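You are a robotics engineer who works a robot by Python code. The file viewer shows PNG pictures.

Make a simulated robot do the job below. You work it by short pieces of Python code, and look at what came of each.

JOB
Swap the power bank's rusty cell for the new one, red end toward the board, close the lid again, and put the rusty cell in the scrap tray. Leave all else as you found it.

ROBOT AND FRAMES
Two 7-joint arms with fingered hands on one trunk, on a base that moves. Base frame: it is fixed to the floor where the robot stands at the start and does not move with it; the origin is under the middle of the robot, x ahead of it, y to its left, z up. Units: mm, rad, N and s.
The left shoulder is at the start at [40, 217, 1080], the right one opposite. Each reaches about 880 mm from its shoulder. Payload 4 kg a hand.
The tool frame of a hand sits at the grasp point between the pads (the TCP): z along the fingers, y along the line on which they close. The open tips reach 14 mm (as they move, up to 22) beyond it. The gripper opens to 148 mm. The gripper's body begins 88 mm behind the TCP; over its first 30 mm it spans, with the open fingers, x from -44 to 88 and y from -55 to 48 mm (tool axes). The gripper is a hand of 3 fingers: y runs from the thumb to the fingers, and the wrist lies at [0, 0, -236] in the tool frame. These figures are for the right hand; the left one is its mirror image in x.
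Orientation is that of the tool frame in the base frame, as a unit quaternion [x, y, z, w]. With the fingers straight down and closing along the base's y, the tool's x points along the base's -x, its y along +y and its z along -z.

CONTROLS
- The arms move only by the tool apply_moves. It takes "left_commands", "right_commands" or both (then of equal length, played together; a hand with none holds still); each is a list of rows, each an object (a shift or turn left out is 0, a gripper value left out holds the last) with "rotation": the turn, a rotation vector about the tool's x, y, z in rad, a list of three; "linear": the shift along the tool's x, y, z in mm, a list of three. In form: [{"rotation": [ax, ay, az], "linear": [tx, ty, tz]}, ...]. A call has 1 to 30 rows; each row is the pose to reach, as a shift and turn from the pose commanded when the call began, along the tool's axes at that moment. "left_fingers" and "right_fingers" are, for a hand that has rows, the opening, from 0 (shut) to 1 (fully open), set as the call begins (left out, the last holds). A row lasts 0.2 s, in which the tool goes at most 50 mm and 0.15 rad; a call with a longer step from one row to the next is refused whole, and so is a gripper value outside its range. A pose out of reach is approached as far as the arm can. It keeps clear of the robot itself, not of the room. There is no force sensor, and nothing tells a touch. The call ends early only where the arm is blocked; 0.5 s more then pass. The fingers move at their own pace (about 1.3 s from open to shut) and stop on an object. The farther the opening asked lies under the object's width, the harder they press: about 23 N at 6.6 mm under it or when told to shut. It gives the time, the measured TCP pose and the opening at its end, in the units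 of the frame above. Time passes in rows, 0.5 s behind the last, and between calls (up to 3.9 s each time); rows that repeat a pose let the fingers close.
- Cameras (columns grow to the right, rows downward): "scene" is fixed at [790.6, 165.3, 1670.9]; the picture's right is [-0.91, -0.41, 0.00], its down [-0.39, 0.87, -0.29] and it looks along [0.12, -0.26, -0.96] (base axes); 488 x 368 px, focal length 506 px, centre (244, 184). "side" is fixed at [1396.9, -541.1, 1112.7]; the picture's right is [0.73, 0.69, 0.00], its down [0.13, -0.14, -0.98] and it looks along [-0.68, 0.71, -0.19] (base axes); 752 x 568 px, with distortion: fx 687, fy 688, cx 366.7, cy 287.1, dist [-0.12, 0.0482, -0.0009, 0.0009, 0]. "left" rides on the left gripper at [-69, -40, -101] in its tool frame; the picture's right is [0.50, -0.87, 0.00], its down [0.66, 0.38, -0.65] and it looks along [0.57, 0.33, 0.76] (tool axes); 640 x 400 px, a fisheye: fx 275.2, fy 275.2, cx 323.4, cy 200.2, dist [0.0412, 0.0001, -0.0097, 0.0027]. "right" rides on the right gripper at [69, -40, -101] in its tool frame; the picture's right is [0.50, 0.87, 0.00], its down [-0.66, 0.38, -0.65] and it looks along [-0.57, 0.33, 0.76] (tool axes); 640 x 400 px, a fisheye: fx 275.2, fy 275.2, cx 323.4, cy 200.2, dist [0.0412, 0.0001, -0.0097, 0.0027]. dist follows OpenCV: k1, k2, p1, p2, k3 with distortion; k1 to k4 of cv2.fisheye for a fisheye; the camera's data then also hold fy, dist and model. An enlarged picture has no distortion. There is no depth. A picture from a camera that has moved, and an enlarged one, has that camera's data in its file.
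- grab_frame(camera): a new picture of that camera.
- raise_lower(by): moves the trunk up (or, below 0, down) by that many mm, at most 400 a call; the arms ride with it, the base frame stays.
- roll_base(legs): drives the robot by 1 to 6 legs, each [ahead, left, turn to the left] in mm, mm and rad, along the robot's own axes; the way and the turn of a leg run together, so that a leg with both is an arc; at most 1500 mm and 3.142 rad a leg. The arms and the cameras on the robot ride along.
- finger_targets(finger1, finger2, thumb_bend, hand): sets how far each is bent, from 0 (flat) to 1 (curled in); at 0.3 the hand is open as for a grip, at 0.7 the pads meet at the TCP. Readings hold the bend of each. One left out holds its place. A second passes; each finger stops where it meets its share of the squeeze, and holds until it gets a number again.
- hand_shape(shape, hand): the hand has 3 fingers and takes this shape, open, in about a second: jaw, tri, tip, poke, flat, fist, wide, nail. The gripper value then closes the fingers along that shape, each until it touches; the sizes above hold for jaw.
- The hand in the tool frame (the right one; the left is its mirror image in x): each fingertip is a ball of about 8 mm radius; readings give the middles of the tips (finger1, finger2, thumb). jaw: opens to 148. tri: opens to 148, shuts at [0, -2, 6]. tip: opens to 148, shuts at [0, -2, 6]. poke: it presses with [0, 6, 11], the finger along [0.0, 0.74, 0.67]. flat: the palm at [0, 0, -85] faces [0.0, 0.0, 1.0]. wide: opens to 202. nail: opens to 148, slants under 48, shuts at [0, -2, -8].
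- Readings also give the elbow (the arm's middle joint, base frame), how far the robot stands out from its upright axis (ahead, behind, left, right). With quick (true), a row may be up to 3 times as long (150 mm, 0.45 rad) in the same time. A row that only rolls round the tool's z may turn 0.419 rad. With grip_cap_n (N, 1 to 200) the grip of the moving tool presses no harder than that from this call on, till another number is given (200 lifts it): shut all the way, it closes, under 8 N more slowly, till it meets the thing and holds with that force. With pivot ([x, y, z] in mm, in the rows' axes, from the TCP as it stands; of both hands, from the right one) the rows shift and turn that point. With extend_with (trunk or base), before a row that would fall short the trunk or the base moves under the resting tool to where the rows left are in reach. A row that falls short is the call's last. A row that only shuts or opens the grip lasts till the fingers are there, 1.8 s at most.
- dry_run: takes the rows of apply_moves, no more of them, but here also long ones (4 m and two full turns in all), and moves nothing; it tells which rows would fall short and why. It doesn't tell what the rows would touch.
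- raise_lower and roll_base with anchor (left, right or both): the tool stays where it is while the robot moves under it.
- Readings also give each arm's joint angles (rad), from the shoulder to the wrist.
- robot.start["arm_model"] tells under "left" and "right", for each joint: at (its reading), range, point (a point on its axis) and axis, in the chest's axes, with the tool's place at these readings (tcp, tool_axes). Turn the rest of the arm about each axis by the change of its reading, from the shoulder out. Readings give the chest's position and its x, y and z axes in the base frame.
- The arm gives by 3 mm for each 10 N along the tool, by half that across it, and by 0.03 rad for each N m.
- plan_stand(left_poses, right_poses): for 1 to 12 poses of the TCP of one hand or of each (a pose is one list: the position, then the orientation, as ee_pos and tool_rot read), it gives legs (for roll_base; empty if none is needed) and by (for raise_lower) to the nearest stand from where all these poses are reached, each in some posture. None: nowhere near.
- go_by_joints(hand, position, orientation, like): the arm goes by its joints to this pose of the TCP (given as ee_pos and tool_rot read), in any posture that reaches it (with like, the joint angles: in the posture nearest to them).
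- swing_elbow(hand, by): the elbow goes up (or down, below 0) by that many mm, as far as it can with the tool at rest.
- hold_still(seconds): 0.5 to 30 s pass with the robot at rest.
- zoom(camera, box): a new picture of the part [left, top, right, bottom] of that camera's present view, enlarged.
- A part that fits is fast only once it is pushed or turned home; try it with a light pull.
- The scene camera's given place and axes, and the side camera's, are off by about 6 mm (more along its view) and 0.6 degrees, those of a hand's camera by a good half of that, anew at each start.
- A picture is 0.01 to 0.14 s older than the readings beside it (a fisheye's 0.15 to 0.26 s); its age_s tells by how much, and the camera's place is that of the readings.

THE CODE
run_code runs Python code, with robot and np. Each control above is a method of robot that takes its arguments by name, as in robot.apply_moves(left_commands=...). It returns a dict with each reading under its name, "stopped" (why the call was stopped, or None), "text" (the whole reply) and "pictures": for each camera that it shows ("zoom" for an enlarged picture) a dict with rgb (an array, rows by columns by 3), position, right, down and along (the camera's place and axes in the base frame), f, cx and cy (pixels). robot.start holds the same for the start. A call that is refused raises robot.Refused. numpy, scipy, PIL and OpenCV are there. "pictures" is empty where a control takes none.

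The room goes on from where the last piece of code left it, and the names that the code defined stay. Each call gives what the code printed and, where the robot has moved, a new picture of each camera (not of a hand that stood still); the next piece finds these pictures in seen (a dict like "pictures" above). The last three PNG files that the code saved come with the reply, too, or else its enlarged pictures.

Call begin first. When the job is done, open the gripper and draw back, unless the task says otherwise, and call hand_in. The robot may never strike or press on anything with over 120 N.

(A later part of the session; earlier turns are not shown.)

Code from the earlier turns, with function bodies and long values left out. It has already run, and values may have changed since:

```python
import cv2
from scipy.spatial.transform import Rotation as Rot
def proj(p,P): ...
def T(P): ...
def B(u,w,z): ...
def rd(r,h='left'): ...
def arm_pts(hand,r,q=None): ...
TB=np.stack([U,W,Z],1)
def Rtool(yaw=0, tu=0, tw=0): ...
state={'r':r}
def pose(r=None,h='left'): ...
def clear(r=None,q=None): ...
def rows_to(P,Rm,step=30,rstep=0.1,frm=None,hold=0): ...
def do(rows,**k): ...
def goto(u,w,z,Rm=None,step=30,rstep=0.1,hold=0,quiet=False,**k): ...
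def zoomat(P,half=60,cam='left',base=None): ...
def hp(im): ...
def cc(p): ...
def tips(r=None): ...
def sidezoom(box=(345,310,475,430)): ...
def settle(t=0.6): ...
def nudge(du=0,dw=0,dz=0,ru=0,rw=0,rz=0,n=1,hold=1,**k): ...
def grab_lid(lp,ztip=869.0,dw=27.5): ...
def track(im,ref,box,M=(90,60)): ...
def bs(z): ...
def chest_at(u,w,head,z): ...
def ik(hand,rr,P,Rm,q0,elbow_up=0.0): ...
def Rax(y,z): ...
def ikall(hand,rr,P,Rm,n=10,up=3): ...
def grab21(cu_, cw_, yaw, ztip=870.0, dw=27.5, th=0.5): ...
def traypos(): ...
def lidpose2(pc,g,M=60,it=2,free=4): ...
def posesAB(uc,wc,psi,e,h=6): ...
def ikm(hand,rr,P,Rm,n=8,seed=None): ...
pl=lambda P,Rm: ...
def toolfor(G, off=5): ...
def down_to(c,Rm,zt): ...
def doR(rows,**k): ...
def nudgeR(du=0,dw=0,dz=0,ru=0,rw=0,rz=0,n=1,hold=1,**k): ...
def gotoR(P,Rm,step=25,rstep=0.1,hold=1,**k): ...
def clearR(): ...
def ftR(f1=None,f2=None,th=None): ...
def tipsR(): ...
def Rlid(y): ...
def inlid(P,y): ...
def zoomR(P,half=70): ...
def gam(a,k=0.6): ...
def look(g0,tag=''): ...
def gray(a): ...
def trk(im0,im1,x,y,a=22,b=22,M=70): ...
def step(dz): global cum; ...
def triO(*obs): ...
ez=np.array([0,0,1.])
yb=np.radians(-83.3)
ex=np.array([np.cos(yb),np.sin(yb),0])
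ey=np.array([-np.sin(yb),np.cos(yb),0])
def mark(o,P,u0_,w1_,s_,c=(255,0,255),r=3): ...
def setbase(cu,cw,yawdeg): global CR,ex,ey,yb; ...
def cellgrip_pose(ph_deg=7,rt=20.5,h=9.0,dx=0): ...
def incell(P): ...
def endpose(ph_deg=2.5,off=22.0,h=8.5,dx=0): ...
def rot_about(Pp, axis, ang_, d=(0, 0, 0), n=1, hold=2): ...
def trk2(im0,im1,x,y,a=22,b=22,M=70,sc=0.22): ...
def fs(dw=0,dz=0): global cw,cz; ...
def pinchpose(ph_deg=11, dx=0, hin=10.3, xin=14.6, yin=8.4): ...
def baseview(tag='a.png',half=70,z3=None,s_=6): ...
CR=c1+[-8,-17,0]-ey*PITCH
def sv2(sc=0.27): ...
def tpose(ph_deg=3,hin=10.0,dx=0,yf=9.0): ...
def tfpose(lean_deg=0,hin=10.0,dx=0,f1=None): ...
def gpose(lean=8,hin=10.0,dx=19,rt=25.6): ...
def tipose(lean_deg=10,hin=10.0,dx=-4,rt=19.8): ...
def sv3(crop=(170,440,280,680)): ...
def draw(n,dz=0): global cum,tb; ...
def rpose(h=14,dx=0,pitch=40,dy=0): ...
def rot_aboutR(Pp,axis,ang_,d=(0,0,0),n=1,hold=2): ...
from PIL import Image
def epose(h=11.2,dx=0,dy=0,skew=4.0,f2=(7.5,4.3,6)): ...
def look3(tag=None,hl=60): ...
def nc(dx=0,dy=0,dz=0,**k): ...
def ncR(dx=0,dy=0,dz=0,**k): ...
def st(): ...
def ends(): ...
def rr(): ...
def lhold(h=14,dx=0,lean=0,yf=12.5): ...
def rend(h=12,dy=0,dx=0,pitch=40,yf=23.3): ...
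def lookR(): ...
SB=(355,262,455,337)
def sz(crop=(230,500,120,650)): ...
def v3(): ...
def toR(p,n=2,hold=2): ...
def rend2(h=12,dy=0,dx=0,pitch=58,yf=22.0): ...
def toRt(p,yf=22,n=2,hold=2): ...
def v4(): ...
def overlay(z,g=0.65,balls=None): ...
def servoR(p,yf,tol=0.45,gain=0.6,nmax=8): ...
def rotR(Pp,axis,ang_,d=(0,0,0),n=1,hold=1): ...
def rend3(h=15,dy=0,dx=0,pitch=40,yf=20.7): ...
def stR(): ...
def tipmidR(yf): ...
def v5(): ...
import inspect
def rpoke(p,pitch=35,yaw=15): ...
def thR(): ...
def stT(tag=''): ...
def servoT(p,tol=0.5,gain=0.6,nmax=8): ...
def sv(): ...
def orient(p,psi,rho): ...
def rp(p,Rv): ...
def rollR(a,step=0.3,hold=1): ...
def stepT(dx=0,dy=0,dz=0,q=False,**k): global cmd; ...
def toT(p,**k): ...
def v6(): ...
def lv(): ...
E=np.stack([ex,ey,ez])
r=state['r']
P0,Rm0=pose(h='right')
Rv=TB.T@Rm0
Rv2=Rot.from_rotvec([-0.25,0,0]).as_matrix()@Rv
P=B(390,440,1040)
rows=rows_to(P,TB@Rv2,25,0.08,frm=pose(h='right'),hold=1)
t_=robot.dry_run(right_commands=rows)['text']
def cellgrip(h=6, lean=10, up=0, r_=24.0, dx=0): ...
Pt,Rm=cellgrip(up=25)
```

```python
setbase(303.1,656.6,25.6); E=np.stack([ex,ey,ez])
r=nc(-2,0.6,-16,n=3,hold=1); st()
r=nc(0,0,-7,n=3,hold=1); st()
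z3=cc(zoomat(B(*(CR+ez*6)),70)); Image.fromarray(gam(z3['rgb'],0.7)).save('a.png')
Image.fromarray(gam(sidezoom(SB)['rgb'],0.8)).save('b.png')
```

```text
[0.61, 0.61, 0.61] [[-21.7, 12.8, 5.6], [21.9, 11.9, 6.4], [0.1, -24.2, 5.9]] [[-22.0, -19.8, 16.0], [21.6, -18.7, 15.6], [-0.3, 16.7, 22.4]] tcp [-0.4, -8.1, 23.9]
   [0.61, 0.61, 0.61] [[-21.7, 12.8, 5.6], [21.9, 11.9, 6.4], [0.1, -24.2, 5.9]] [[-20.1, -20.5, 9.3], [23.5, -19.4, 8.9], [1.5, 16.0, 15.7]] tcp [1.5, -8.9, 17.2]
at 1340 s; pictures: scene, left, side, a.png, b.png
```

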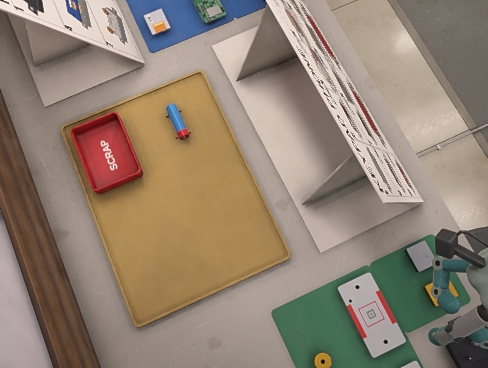

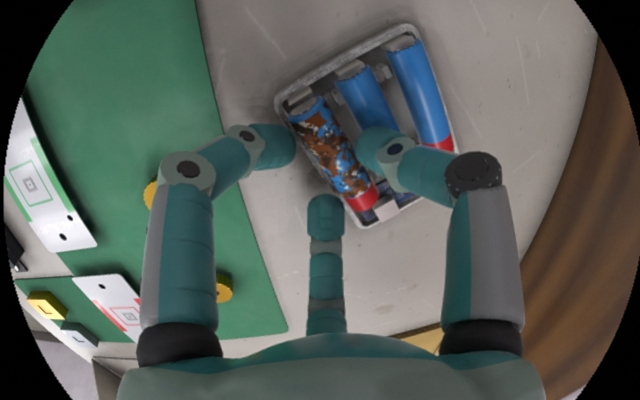

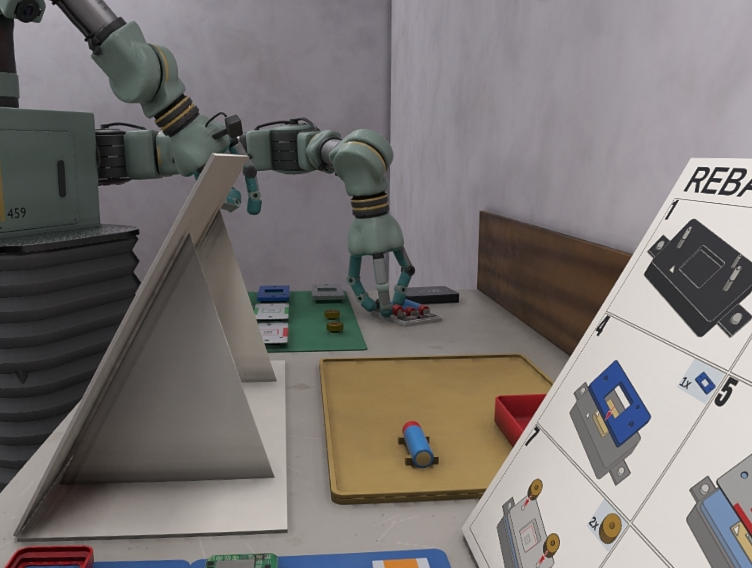

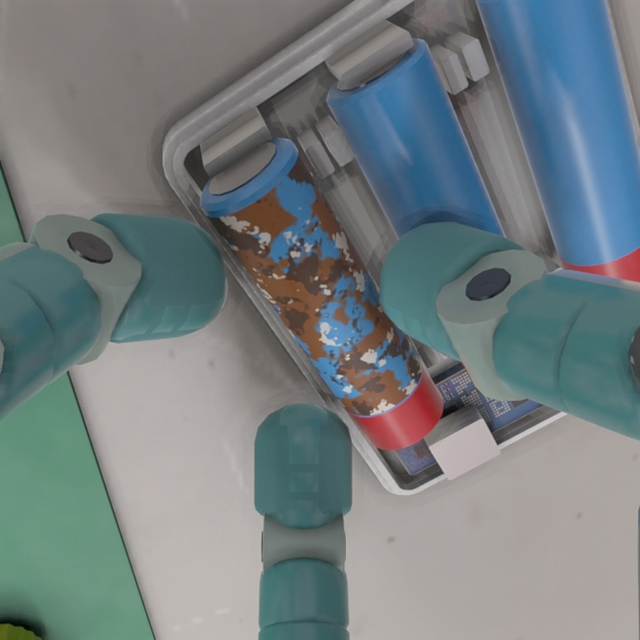

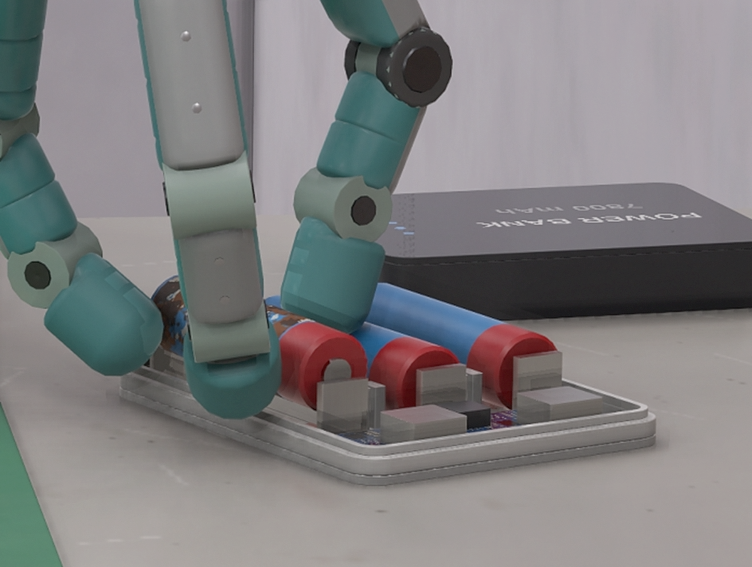

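```python
r=nc(0,1.2,-2.2,n=2,hold=1); st()
r=do([dict(linear=[0,0,0])]*1,left_fingers=0.0,grip_cap_n=10); st(); print(r['left_grip_width'])
r=do([dict(linear=[0,0,0])]*3); st(); print(r['left_grip_width'])
ims=[sv()]
for dz in (3,4,8):
    r=nc(0,0,dz,n=2,hold=0); st(); ims.append(sv())
Image.fromarray(np.hstack(ims)).save('b.png')
z3=cc(zoomat(B(*(CR+ez*16)),70)); Image.fromarray(gam(z3['rgb'],0.7)).save('a.png')
```

```text
[0.61, 0.61, 0.61] [[-21.7, 12.8, 5.6], [21.9, 11.9, 6.4], [0.4, -22.2, 6.0]] [[-20.4, -20.1, 6.2], [23.2, -18.9, 5.8], [1.6, 14.5, 12.1]] tcp [1.3, -8.4, 14.1]
   [0.69, 0.69, 0.61] [[-7.6, 5.4, 6.2], [6.7, 4.6, 7.3], [0.5, -24.3, 5.9]] [[-6.4, -13.2, 6.6], [8.0, -12.2, 5.7], [1.7, 16.0, 12.2]] tcp [1.2, -8.9, 13.7]
16.3
   [0.7, 0.7, 0.61] [[-6.5, 4.9, 5.3], [5.0, 3.6, 6.1], [0.3, -23.5, 5.0]] [[-4.9, -11.5, 7.0], [6.6, -10.0, 6.5], [1.8, 16.4, 12.4]] tcp [1.6, -7.6, 13.1]
16.2
   [0.7, 0.7, 0.61] [[-6.5, 4.9, 5.3], [5.0, 3.6, 6.1], [0.3, -23.5, 5.0]] [[-5.6, -11.1, 10.2], [5.9, -9.6, 9.7], [1.2, 16.9, 15.6]] tcp [0.9, -7.2, 16.3]
   [0.7, 0.7, 0.61] [[-6.5, 4.9, 5.3], [5.0, 3.6, 6.1], [0.3, -23.5, 5.0]] [[-6.2, -11.4, 14.9], [5.3, -10.0, 14.4], [0.5, 16.5, 20.3]] tcp [0.3, -7.5, 21.0]
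   [0.7, 0.7, 0.61] [[-6.5, 4.9, 5.3], [5.0, 3.6, 6.1], [0.3, -23.5, 5.0]] [[-5.8, -12.0, 22.3], [5.7, -10.5, 21.8], [0.9, 16.0, 27.6]] tcp [0.6, -8.1, 28.4]
at 1350 s; pictures: scene, left, side, b.png, a.png
```

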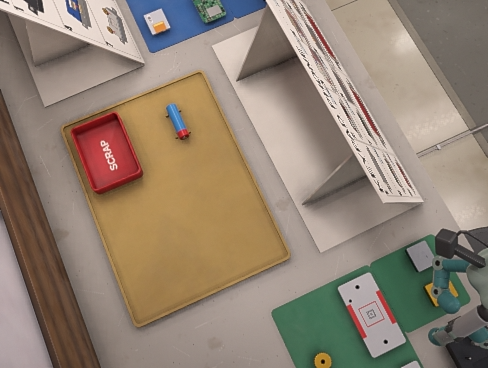

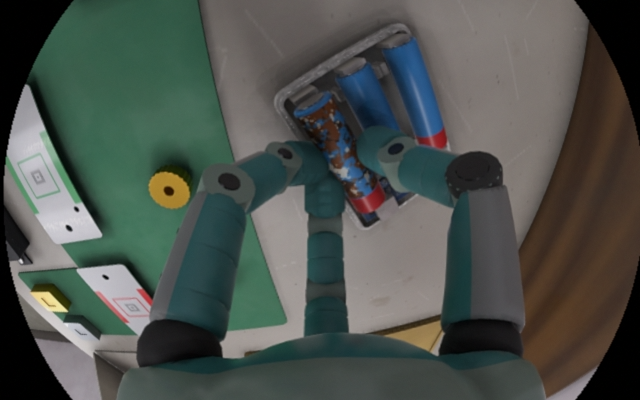

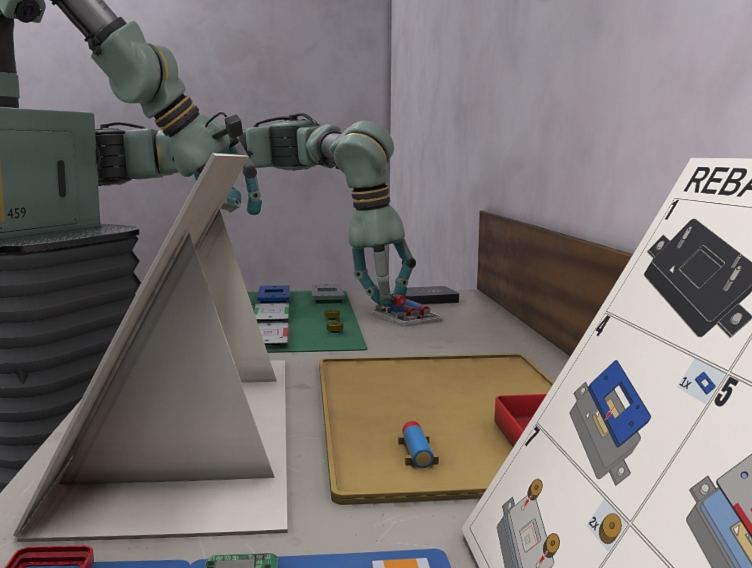

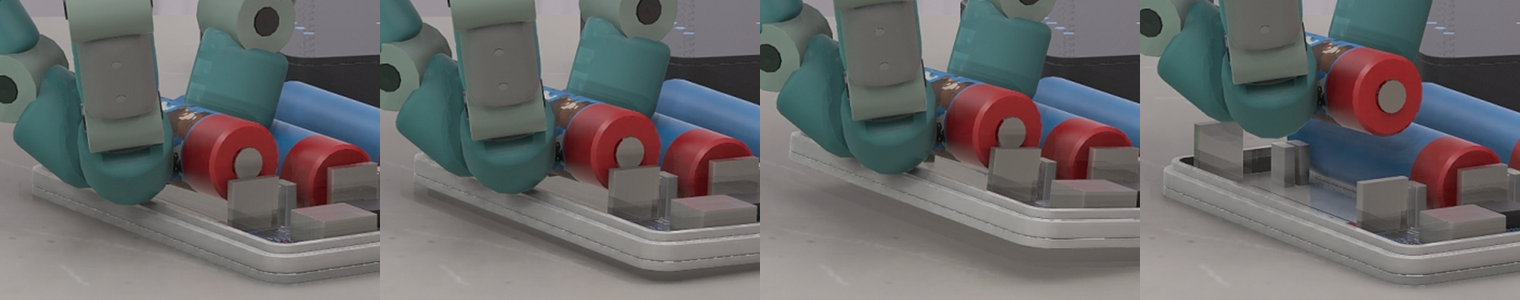

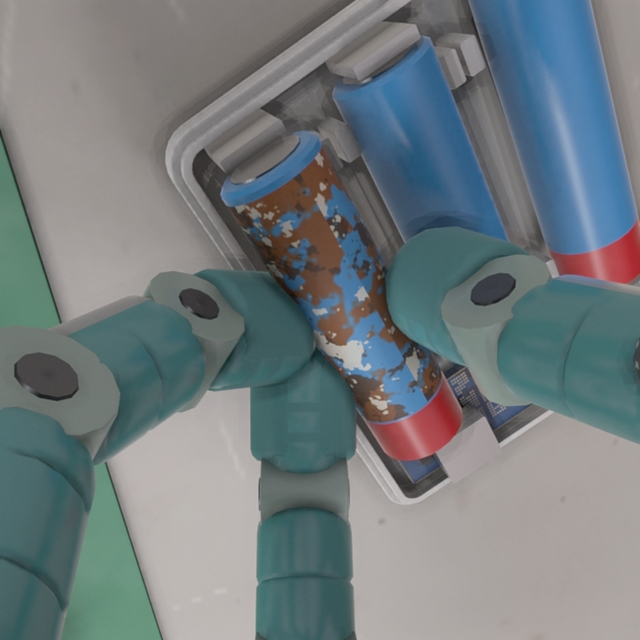

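```python
r=nc(0,0,45,n=4,hold=1); st()
def drawcell(z,C,ax,g=0.7,im=None,col=(255,255,0)):
    im=np.ascontiguousarray(gam(z['rgb'],g)) if im is None else im
    ax=ax/np.linalg.norm(ax); a=np.cross(ax,[0,0,1.]); a/=np.linalg.norm(a); b=np.cross(ax,a)
    t=np.linspace(0,2*np.pi,48)
    for xx in (-32.5,32.5):
        q=proj(z,np.array([C+ax*xx+9.2*(a*np.cos(k)+b*np.sin(k)) for k in t])); cv2.polylines(im,[np.round(q*8).astype(np.int32)],True,col,1,cv2.LINE_AA,3)
    v=np.array(z['position'])-C; n=np.cross(v,ax); n/=np.linalg.norm(n)
    for sg in (1,-1):
        q=proj(z,np.array([C+ax*xx+9.2*n*sg for xx in (-32.5,32.5)])); cv2.polylines(im,[np.round(q*8).astype(np.int32)],False,col,1,cv2.LINE_AA,3)
    return im
P,Rm=pose(); Ct=np.array([0,-9.6,12.0])
zc=cc(zoomat(P+Rm@Ct,75)); Image.fromarray(drawcell(zc,P+Rm@Ct,Rm[:,0])).save('a.png')
c0=proj(seen['side'],P+Rm@Ct)[0] if False else None
b_=robot.grab_frame(camera='side')['pictures']['side']; c0=proj(b_,P+Rm@Ct)[0]
zs=robot.zoom(camera='side',box=[int(c0[0]-48),int(c0[1]-36),int(c0[0]+48),int(c0[1]+36)])['pictures']['zoom']; Image.fromarray(gam(zs['rgb'],0.8)).save('b.png')
```

```text
[0.7, 0.7, 0.61] [[-6.5, 4.9, 5.3], [5.0, 3.6, 6.1], [0.3, -23.5, 5.0]] [[-5.8, -11.1, 67.9], [5.7, -9.7, 67.4], [1.0, 16.8, 73.3]] tcp [0.7, -7.2, 74.0]
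at 1351 s; pictures: scene, left, side, a.png, b.png
```

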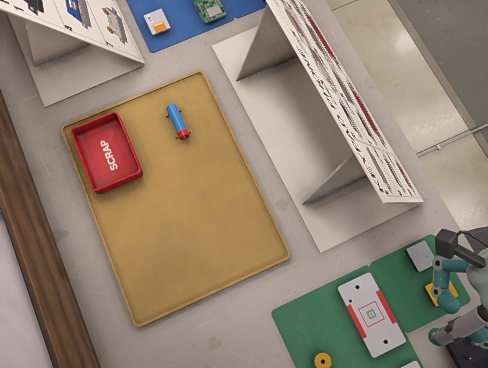

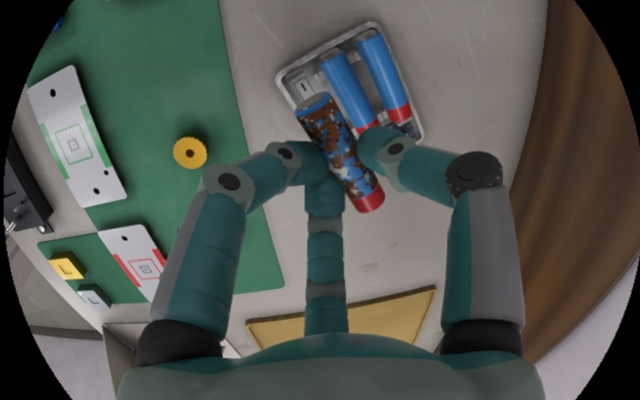

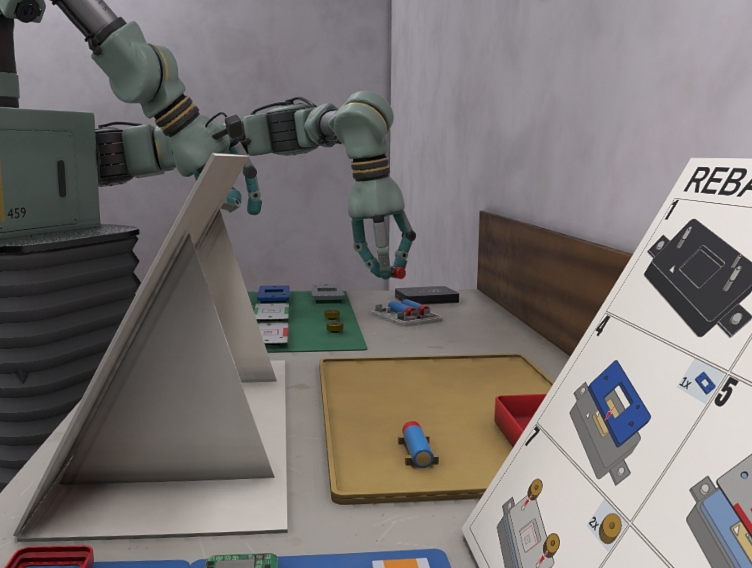

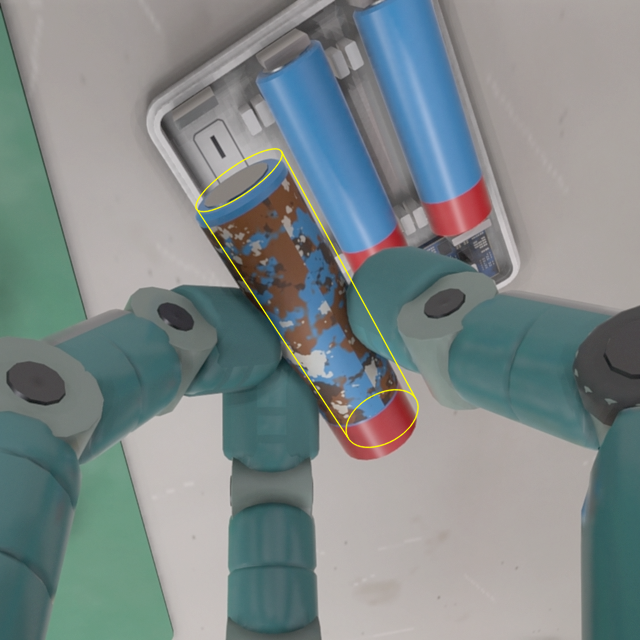

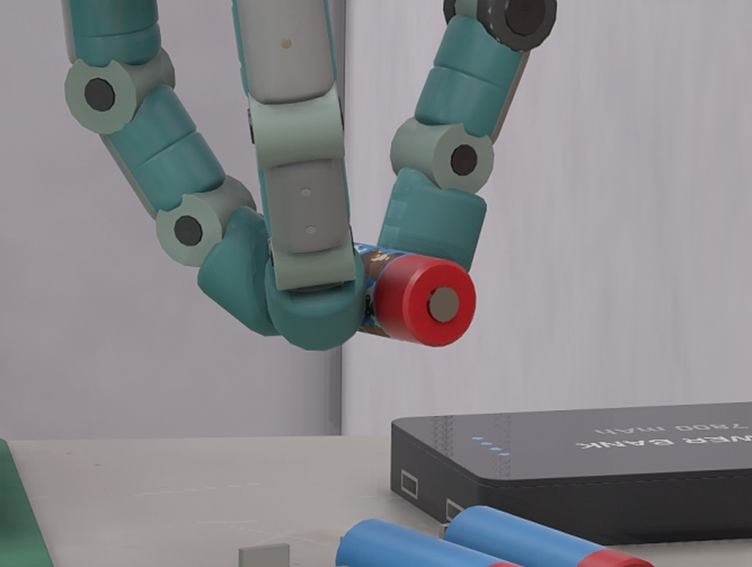

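```python
goto(290,630,975,Rtool(yb+np.pi),step=15,rstep=0.06,hold=1); st()
up=state['r']['trunk travel left (down, up)'][1]
r=robot.raise_lower(by=float(up-2)); state['r']=r; rd(r,None); print(clear(),clearR(),r['chest position'],r['stands out'])
```

```text
t 1353.2 stopped None | robot [151.9, -133.8, 0.311] uw [202.42  -0.97] trunk [-284.0, 222.0]
left tcp uwz [291.06 629.72 974.6 ] y [0.434, -0.901, 0.001] z [-0.003, -0.002, -1.0] grip 16.1 elbow [  41.15  501.68 1178.3 ] q [1.794, 0.6, -1.677, 1.246, -2.073, 2.03, 0.955]
clear [506, 324, 310]
   [0.7, 0.7, 0.61] [[-6.5, 4.9, 5.3], [5.0, 3.6, 6.1], [0.3, -23.5, 5.0]] [[-29.0, -23.9, 108.3], [-17.5, -22.6, 107.5], [-22.2, 4.5, 108.6]] tcp [-22.5, -19.0, 113.6]
t 1356.6 stopped None | robot [151.9, -133.8, 0.311] uw [202.42  -0.97] trunk [-504.0, 2.0]
left tcp uwz [ 290.83  629.39 1194.1 ] y [0.434, -0.901, 0.001] z [-0.003, -0.002, -1.0] grip 16.1 elbow [  41.69  503.35 1400.  ] q [1.791, 0.602, -1.665, 1.244, -2.086, 2.04, 0.948]
right tcp uwz [ 387.3   437.26 1261.  ] y [0.171, -0.767, -0.619] z [-0.218, 0.583, -0.783] grip 0.0 elbow [ 479.3   109.85 1638.4 ] q [2.634, -0.052, -2.557, 2.009, 0.445, 0.072, -0.792]
[572, 441, 320] [586, 380, 217] [149.7, -141.8, 1332.0] [641.0, 276.0, 463.0, 285.0]
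at 1357 s; pictures: scene, right, left, side
```

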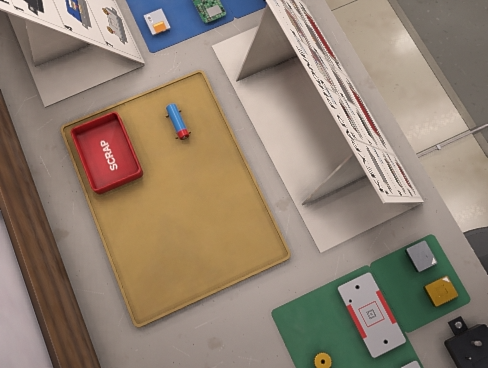

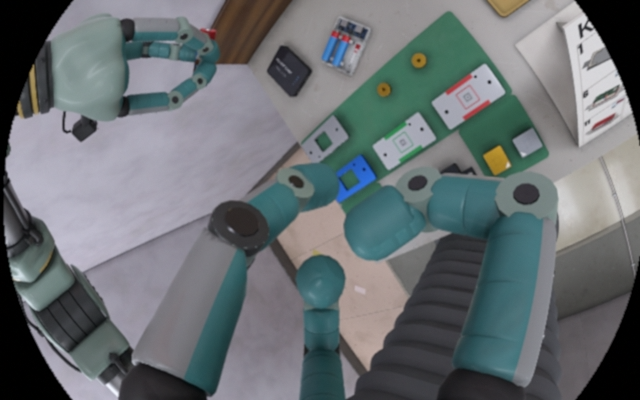

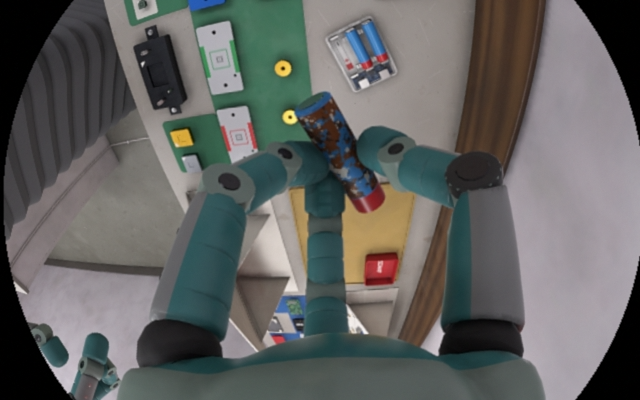

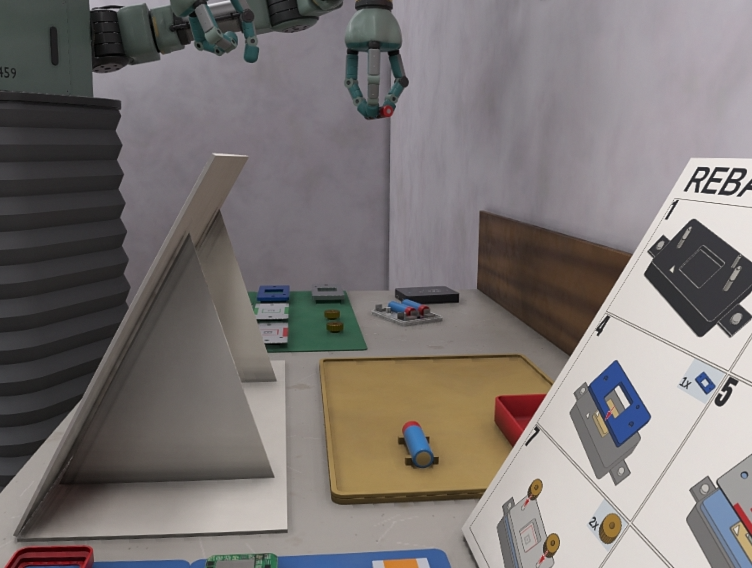

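```python
r=robot.roll_base(legs=[[0,0,-0.45]],anchor='left'); state['r']=r; rd(r,None); print(clear(),clearR())
goto(400,610,1195,Rtool(yb+np.pi),step=20,rstep=0.06,hold=1)
h=state['r']['robot x, y, heading'][2]
r=robot.roll_base(legs=[[0,0,-0.720-h]],anchor='left'); state['r']=r; rd(r,None); print(clear(),clearR(),r['stands out']); st()
```

```text
t 1360.9 stopped None | robot [148.3, -135.4, -0.133] uw [200.76  -4.54] trunk [-503.0, 3.0]
left tcp uwz [ 284.49  634.21 1192.1 ] y [0.437, -0.899, 0.005] z [-0.004, -0.008, -1.0] grip 16.1 elbow [  20.11  550.74 1374.1 ] q [1.957, 1.312, -1.728, 1.726, -2.227, 2.217, 1.068]
right tcp uwz [ 556.56  319.9  1260.  ] y [-0.175, -0.77, -0.614] z [0.05, 0.616, -0.786] grip 0.0 elbow [ 502.22  -34.31 1644.  ] q [2.649, -0.021, -2.552, 2.047, 0.443, 0.054, -0.796]
[533, 447, 330] [660, 433, 197]
t 1363.8 stopped None | robot [148.2, -135.3, -0.133] uw [200.62  -4.53] trunk [-503.0, 3.0]
left tcp uwz [ 399.63  604.6  1196.8 ] y [0.435, -0.9, -0.001] z [-0.004, -0.001, -1.0] grip 16.1 elbow [ 119.86  559.47 1391.1 ] q [1.854, 1.026, -1.651, 1.592, -2.171, 2.147, 1.262]
clear [492, 380, 226]
t 1369.8 stopped None | robot [145.7, -135.0, -0.706] uw [198.54  -5.95] trunk [-501.0, 5.0]
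left tcp uwz [ 391.47  607.57 1197.5 ] y [0.446, -0.895, -0.006] z [-0.002, 0.006, -1.0] grip 16.1 elbow [ 119.68  559.97 1310.1 ] q [1.824, 1.967, -1.295, 2.014, -2.74, 2.843, 0.794]
right tcp uwz [ 675.18   77.29 1261.7 ] y [-0.561, -0.555, -0.615] z [0.374, 0.493, -0.786] grip 0.0 elbow [ 430.04 -217.63 1650.5 ] q [2.686, 0.056, -2.539, 2.147, 0.443, -0.005, -0.801]
[395, 385, 235] [722, 595, 399] [531.0, 275.0, 672.0, 275.0]
   [0.7, 0.71, 0.61] [[-6.5, 4.9, 5.3], [5.0, 3.6, 6.1], [0.3, -23.5, 5.0]] [[52.1, -87.4, 331.2], [63.6, -85.9, 330.4], [58.4, -58.9, 331.6]] tcp [58.5, -82.4, 336.5]
at 1370 s; pictures: scene, right, left, side
```

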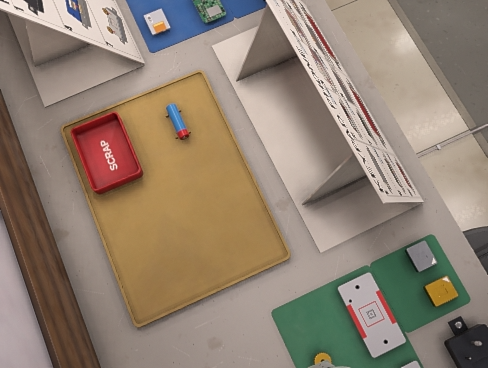

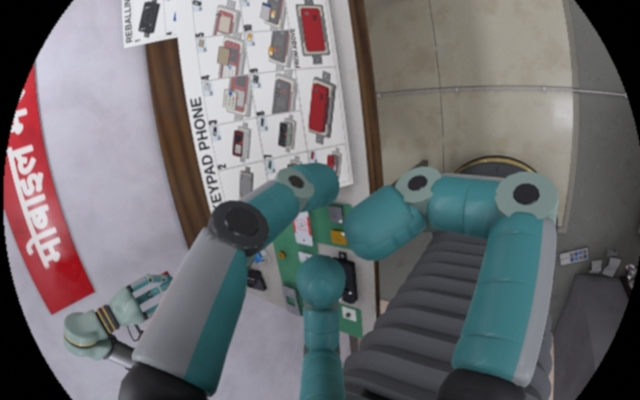

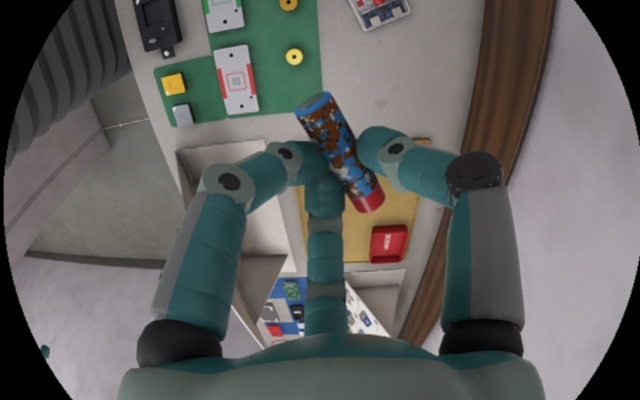

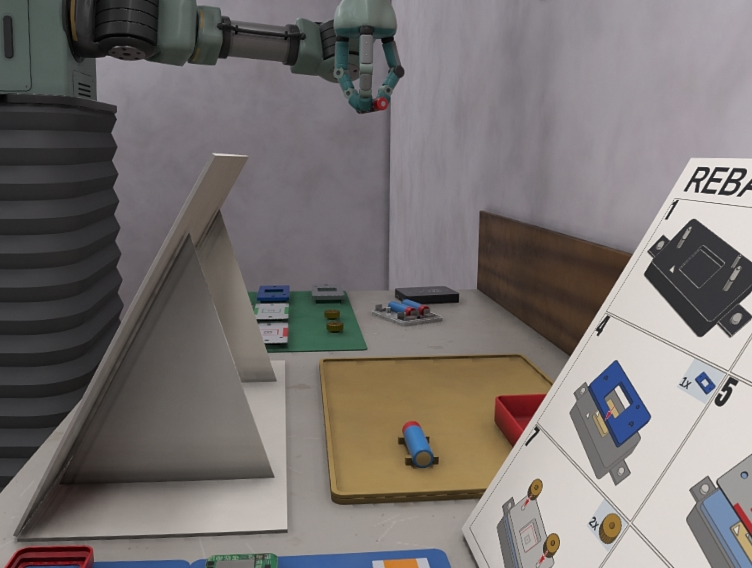

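```python
r=robot.roll_base(legs=[[306,24,0]]); state['r']=r; rd(r,None); print(clear(),clearR()); st()
for tgt,yaw in (((790,720,900),205),((640,725,900),205),((680,730,900),180)):
    rows=rows_to(B(*tgt),Rtool(np.radians(yaw)),30,0.1); print(tgt,robot.dry_run(left_commands=rows)['text'][:260])
```

```text
t 1373.2 stopped None | robot [401.2, -312.2, -0.697] uw [507.56  28.48] trunk [-501.0, 5.0]
left tcp uwz [ 693.28  639.16 1197.  ] y [0.452, -0.892, -0.01] z [-0.006, 0.008, -1.0] grip 16.1 elbow [ 443.67  594.59 1307.2 ] q [1.861, 1.911, -1.389, 1.899, -2.737, 2.77, 0.791]
right tcp uwz [ 979.71  110.33 1259.4 ] y [-0.555, -0.555, -0.62] z [0.371, 0.501, -0.782] grip 0.0 elbow [ 748.63 -159.33 1636.  ] q [2.641, -0.028, -2.55, 2.032, 0.44, 0.061, -0.796]
[209, 261, 202] [657, 566, 368]
   [0.7, 0.71, 0.61] [[-6.5, 4.9, 5.3], [5.0, 3.6, 6.1], [0.3, -23.5, 5.0]] [[337.9, -189.3, 330.7], [349.4, -187.8, 329.9], [344.1, -160.8, 331.2]] tcp [344.3, -184.3, 336.0]
(790, 720, 900) every row is in reach
left fingertips at the last pose, as now bent (base frame): [[1062.0, 20.0, 895.0], [1073.0, 17.0, 894.0], [1076.0, 45.0, 894.0]]
(640, 725, 900) every row is in reach
left fingertips at the last pose, as now bent (base frame): [[952.0, 123.0, 895.0], [963.0, 120.0, 894.0], [966.0, 148.0, 894.0]]
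(680, 730, 900) every row is in reach
left fingertips at the last pose, as now bent (base frame): [[986.0, 103.0, 895.0], [994.0, 96.0, 894.0], [1009.0, 120.0, 894.0]]
at 1373 s; pictures: scene, right, left, side
```

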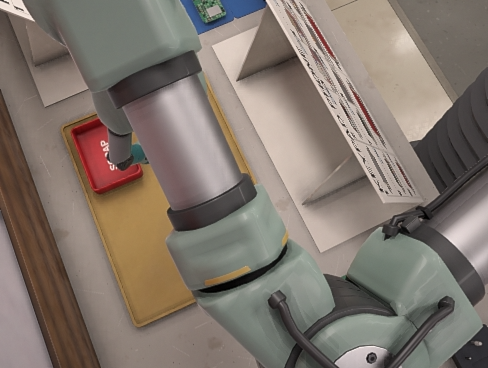

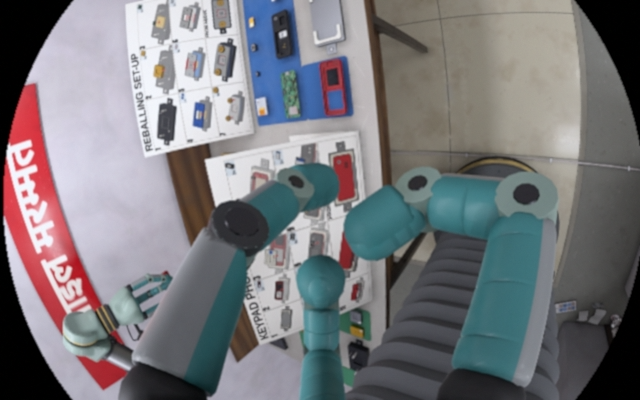

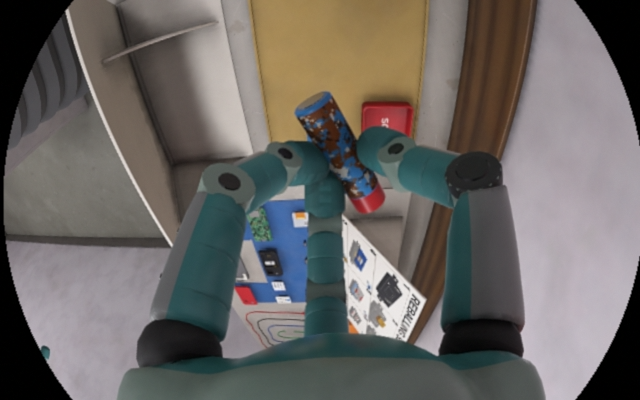

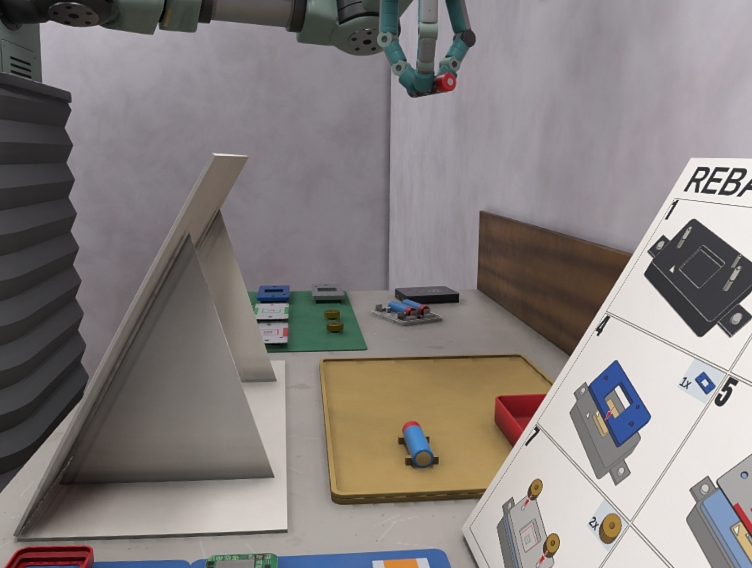

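```python
for tgt in ((690,700,1100),(690,725,1010),(690,735,930)):
    r=goto(*tgt,Rtool(np.pi),step=20,rstep=0.07,hold=0)
    if r['stopped'] or min(clear())<95: break
st()
```

```text
t 1375.7 stopped None | robot [401.2, -312.2, -0.697] uw [507.56  28.48] trunk [-501.0, 5.0]
left tcp uwz [ 690.03  697.5  1098.1 ] y [-0.002, -1.0, 0.001] z [-0.002, -0.001, -1.0] grip 16.1 elbow [ 428.74  589.79 1306.4 ] q [1.782, 1.955, -1.651, 1.707, -2.351, 2.093, 0.585]
clear [209, 260, 245]
t 1377.3 stopped None | robot [401.2, -312.2, -0.697] uw [507.56  28.48] trunk [-501.0, 5.0]
left tcp uwz [ 691.95  727.7  1009.6 ] y [-0.002, -1.0, 0.001] z [-0.002, -0.001, -1.0] grip 16.1 elbow [ 442.3  592.2 1279.1] q [1.934, 1.932, -2.011, 1.541, -2.246, 1.768, 0.642]
clear [193, 237, 274]
t 1378.9 stopped None | robot [401.2, -312.2, -0.697] uw [507.56  28.48] trunk [-501.0, 5.0]
left tcp uwz [691.5  733.54 932.  ] y [-0.002, -1.0, -0.002] z [0.006, 0.002, -1.0] grip 16.1 elbow [ 455.64  593.49 1252.8 ] q [2.135, 1.923, -2.375, 1.414, -2.161, 1.51, 0.698]
clear [174, 212, 281]
   [0.7, 0.71, 0.61] [[-6.5, 4.9, 5.3], [5.0, 3.6, 6.1], [0.3, -23.5, 5.0]] [[375.6, -100.0, 65.7], [386.5, -103.8, 64.9], [394.0, -77.4, 66.1]] tcp [383.5, -98.4, 71.0]
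at 1379 s; pictures: scene, left, side
```

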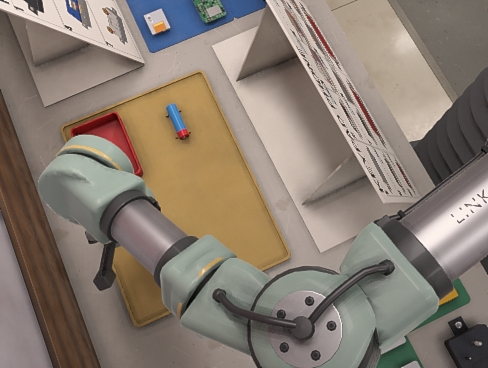

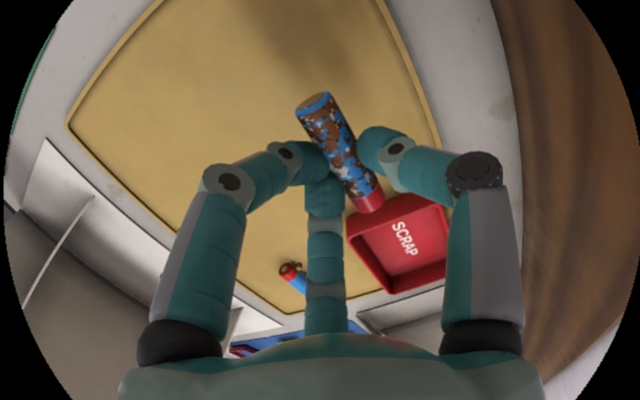

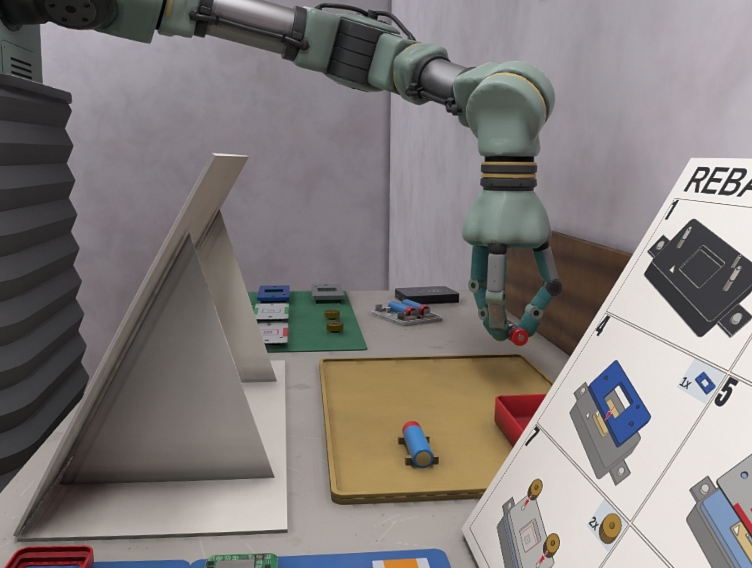

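```python
goto(688,730,880,Rtool(np.pi),step=12,rstep=0.07,hold=2)
def szoom(P,half=36):
    b_=robot.grab_frame(camera='side')['pictures']['side']; c0=proj(b_,P)[0]; hx=half*4/3
    return robot.zoom(camera='side',box=[int(c0[0]-hx),int(c0[1]-half),int(c0[0]+hx),int(c0[1]+half)])['pictures']['zoom']
ims=[]
for dz in (0,-3,-2.5,-2):
    if dz: r=nudge(0,0,dz,n=1,hold=1)
    print(T(state['r']['left_ee_pos']),state['r']['left_fingertips'])
    ims.append(cv2.resize(gam(szoom(B(690,738,868),36)['rgb'],0.8),(500,378)))
Image.fromarray(np.vstack([np.hstack(ims[:2]),np.hstack(ims[2:])])).save('a.png')
```

```text
t 1380.6 stopped None | robot [401.2, -312.2, -0.697] uw [507.56  28.48] trunk [-501.0, 5.0]
left tcp uwz [686.93 731.02 880.1 ] y [0.0, -1.0, -0.002] z [-0.007, 0.002, -1.0] grip 16.1 elbow [ 464.9   564.01 1169.1 ] q [2.59, 2.126, -2.534, 1.33, -2.56, 1.74, 0.492]
clear [114, 147, 276]
[686.93 731.02 880.1 ] [[-6.5, 4.9, 5.3], [5.0, 3.6, 6.1], [0.3, -23.5, 5.0]]
[687.2  730.86 876.3 ] [[-6.5, 4.9, 5.3], [5.0, 3.6, 6.1], [0.3, -23.5, 5.0]]
[685.87 731.02 874.6 ] [[-6.5, 4.9, 5.3], [5.0, 3.6, 6.1], [0.3, -23.5, 5.0]]
[686.38 730.28 872.8 ] [[-6.5, 4.9, 5.3], [5.0, 3.6, 6.1], [0.3, -23.5, 5.0]]
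at 1382 s; pictures: scene, left, side, a.png
```

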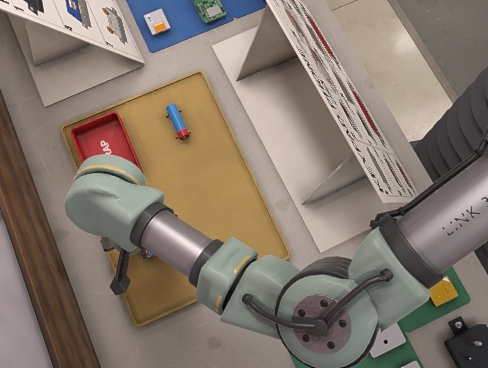

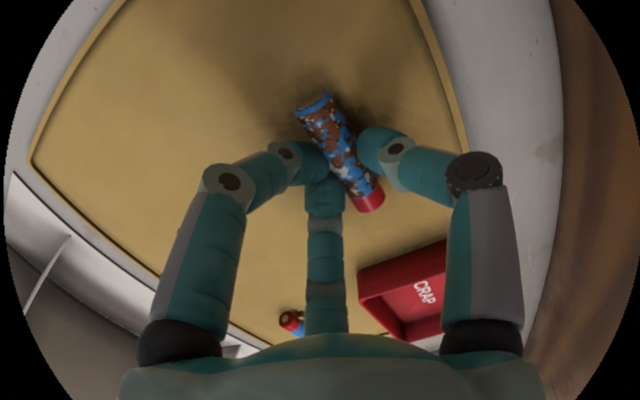

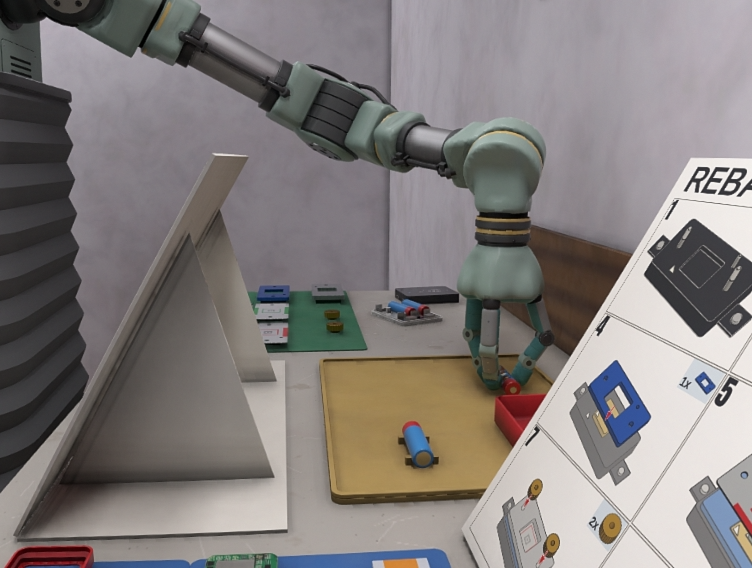

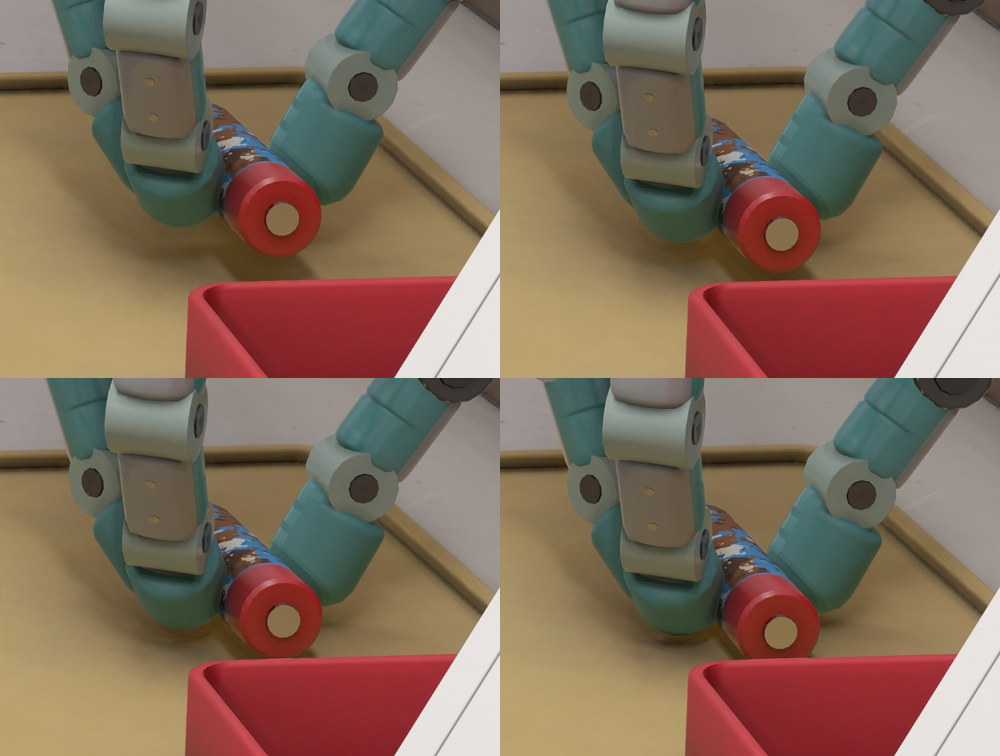

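```python
ims=[]
for dz in (-1.3,-1.3):
    r=nudge(0,0,dz,n=1,hold=1)
    print(T(state['r']['left_ee_pos']),state['r']['left_fingertips'],clear())
    ims.append(cv2.resize(gam(szoom(B(690,738,868),36)['rgb'],0.8),(500,378)))
Image.fromarray(np.hstack(ims)).save('a.png')
```

```text
[686.75 730.47 872.5 ] [[-6.5, 4.9, 5.3], [5.0, 3.6, 6.1], [0.3, -23.5, 5.0]] [111, 143, 277]
[687.17 731.5  873.4 ] [[-6.5, 4.9, 5.3], [5.0, 3.6, 6.1], [0.3, -23.5, 5.0]] [107, 139, 276]
at 1383 s; pictures: scene, side, a.png
```

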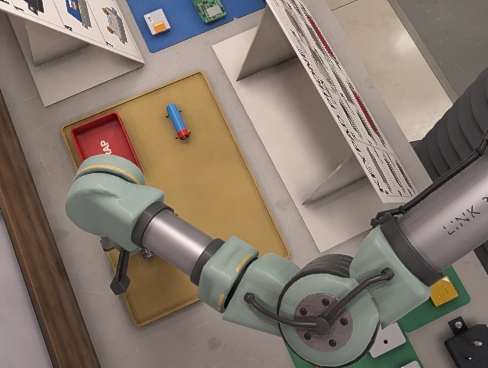

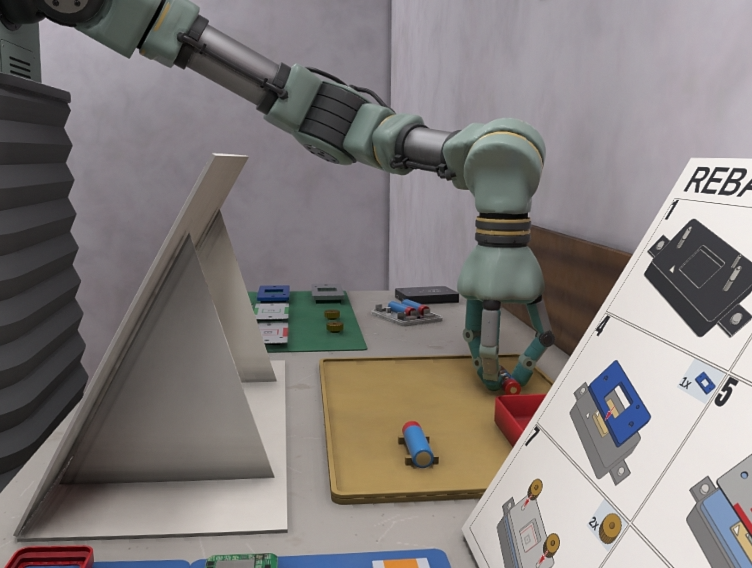

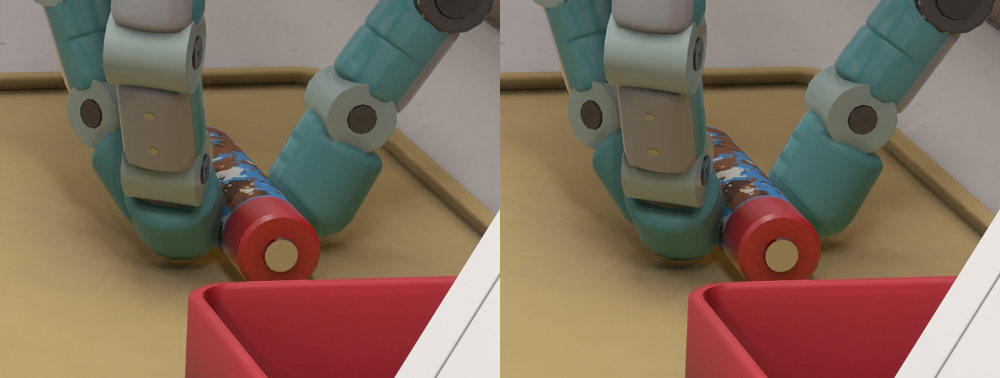

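```python
r=nudge(0,0,1.6,n=1,hold=1)
r=do([dict(linear=[0,0,0])]*5,left_fingers=0.3); print(r['left_fingertips'])
ims=[cv2.resize(gam(szoom(B(690,738,868),36)['rgb'],0.8),(500,378))]
r=robot.hold_still(seconds=2); state['r']=r
ims.append(cv2.resize(gam(szoom(B(690,738,868),36)['rgb'],0.8),(500,378)))
r=nudge(0,0,50,n=5,hold=1); rd(r); print(clear())
ims.append(cv2.resize(gam(szoom(B(690,738,868),36)['rgb'],0.8),(500,378)))
Image.fromarray(np.hstack(ims)).save('a.png')
```

```text
[[-25.9, 14.8, 6.8], [26.7, 15.2, 6.6], [0.3, -29.6, 6.2]]
t 1389.5 stopped None | robot [401.2, -312.2, -0.697] uw [507.56  28.48] trunk [-501.0, 5.0]
left tcp uwz [685.29 730.92 921.1 ] y [0.002, -1.0, -0.002] z [-0.005, 0.002, -1.0] grip 44.8 elbow [ 453.71  571.36 1191.4 ] q [2.466, 2.079, -2.417, 1.414, -2.522, 1.805, 0.513]
[136, 168, 275]
at 1390 s; pictures: scene, left, side, a.png
```

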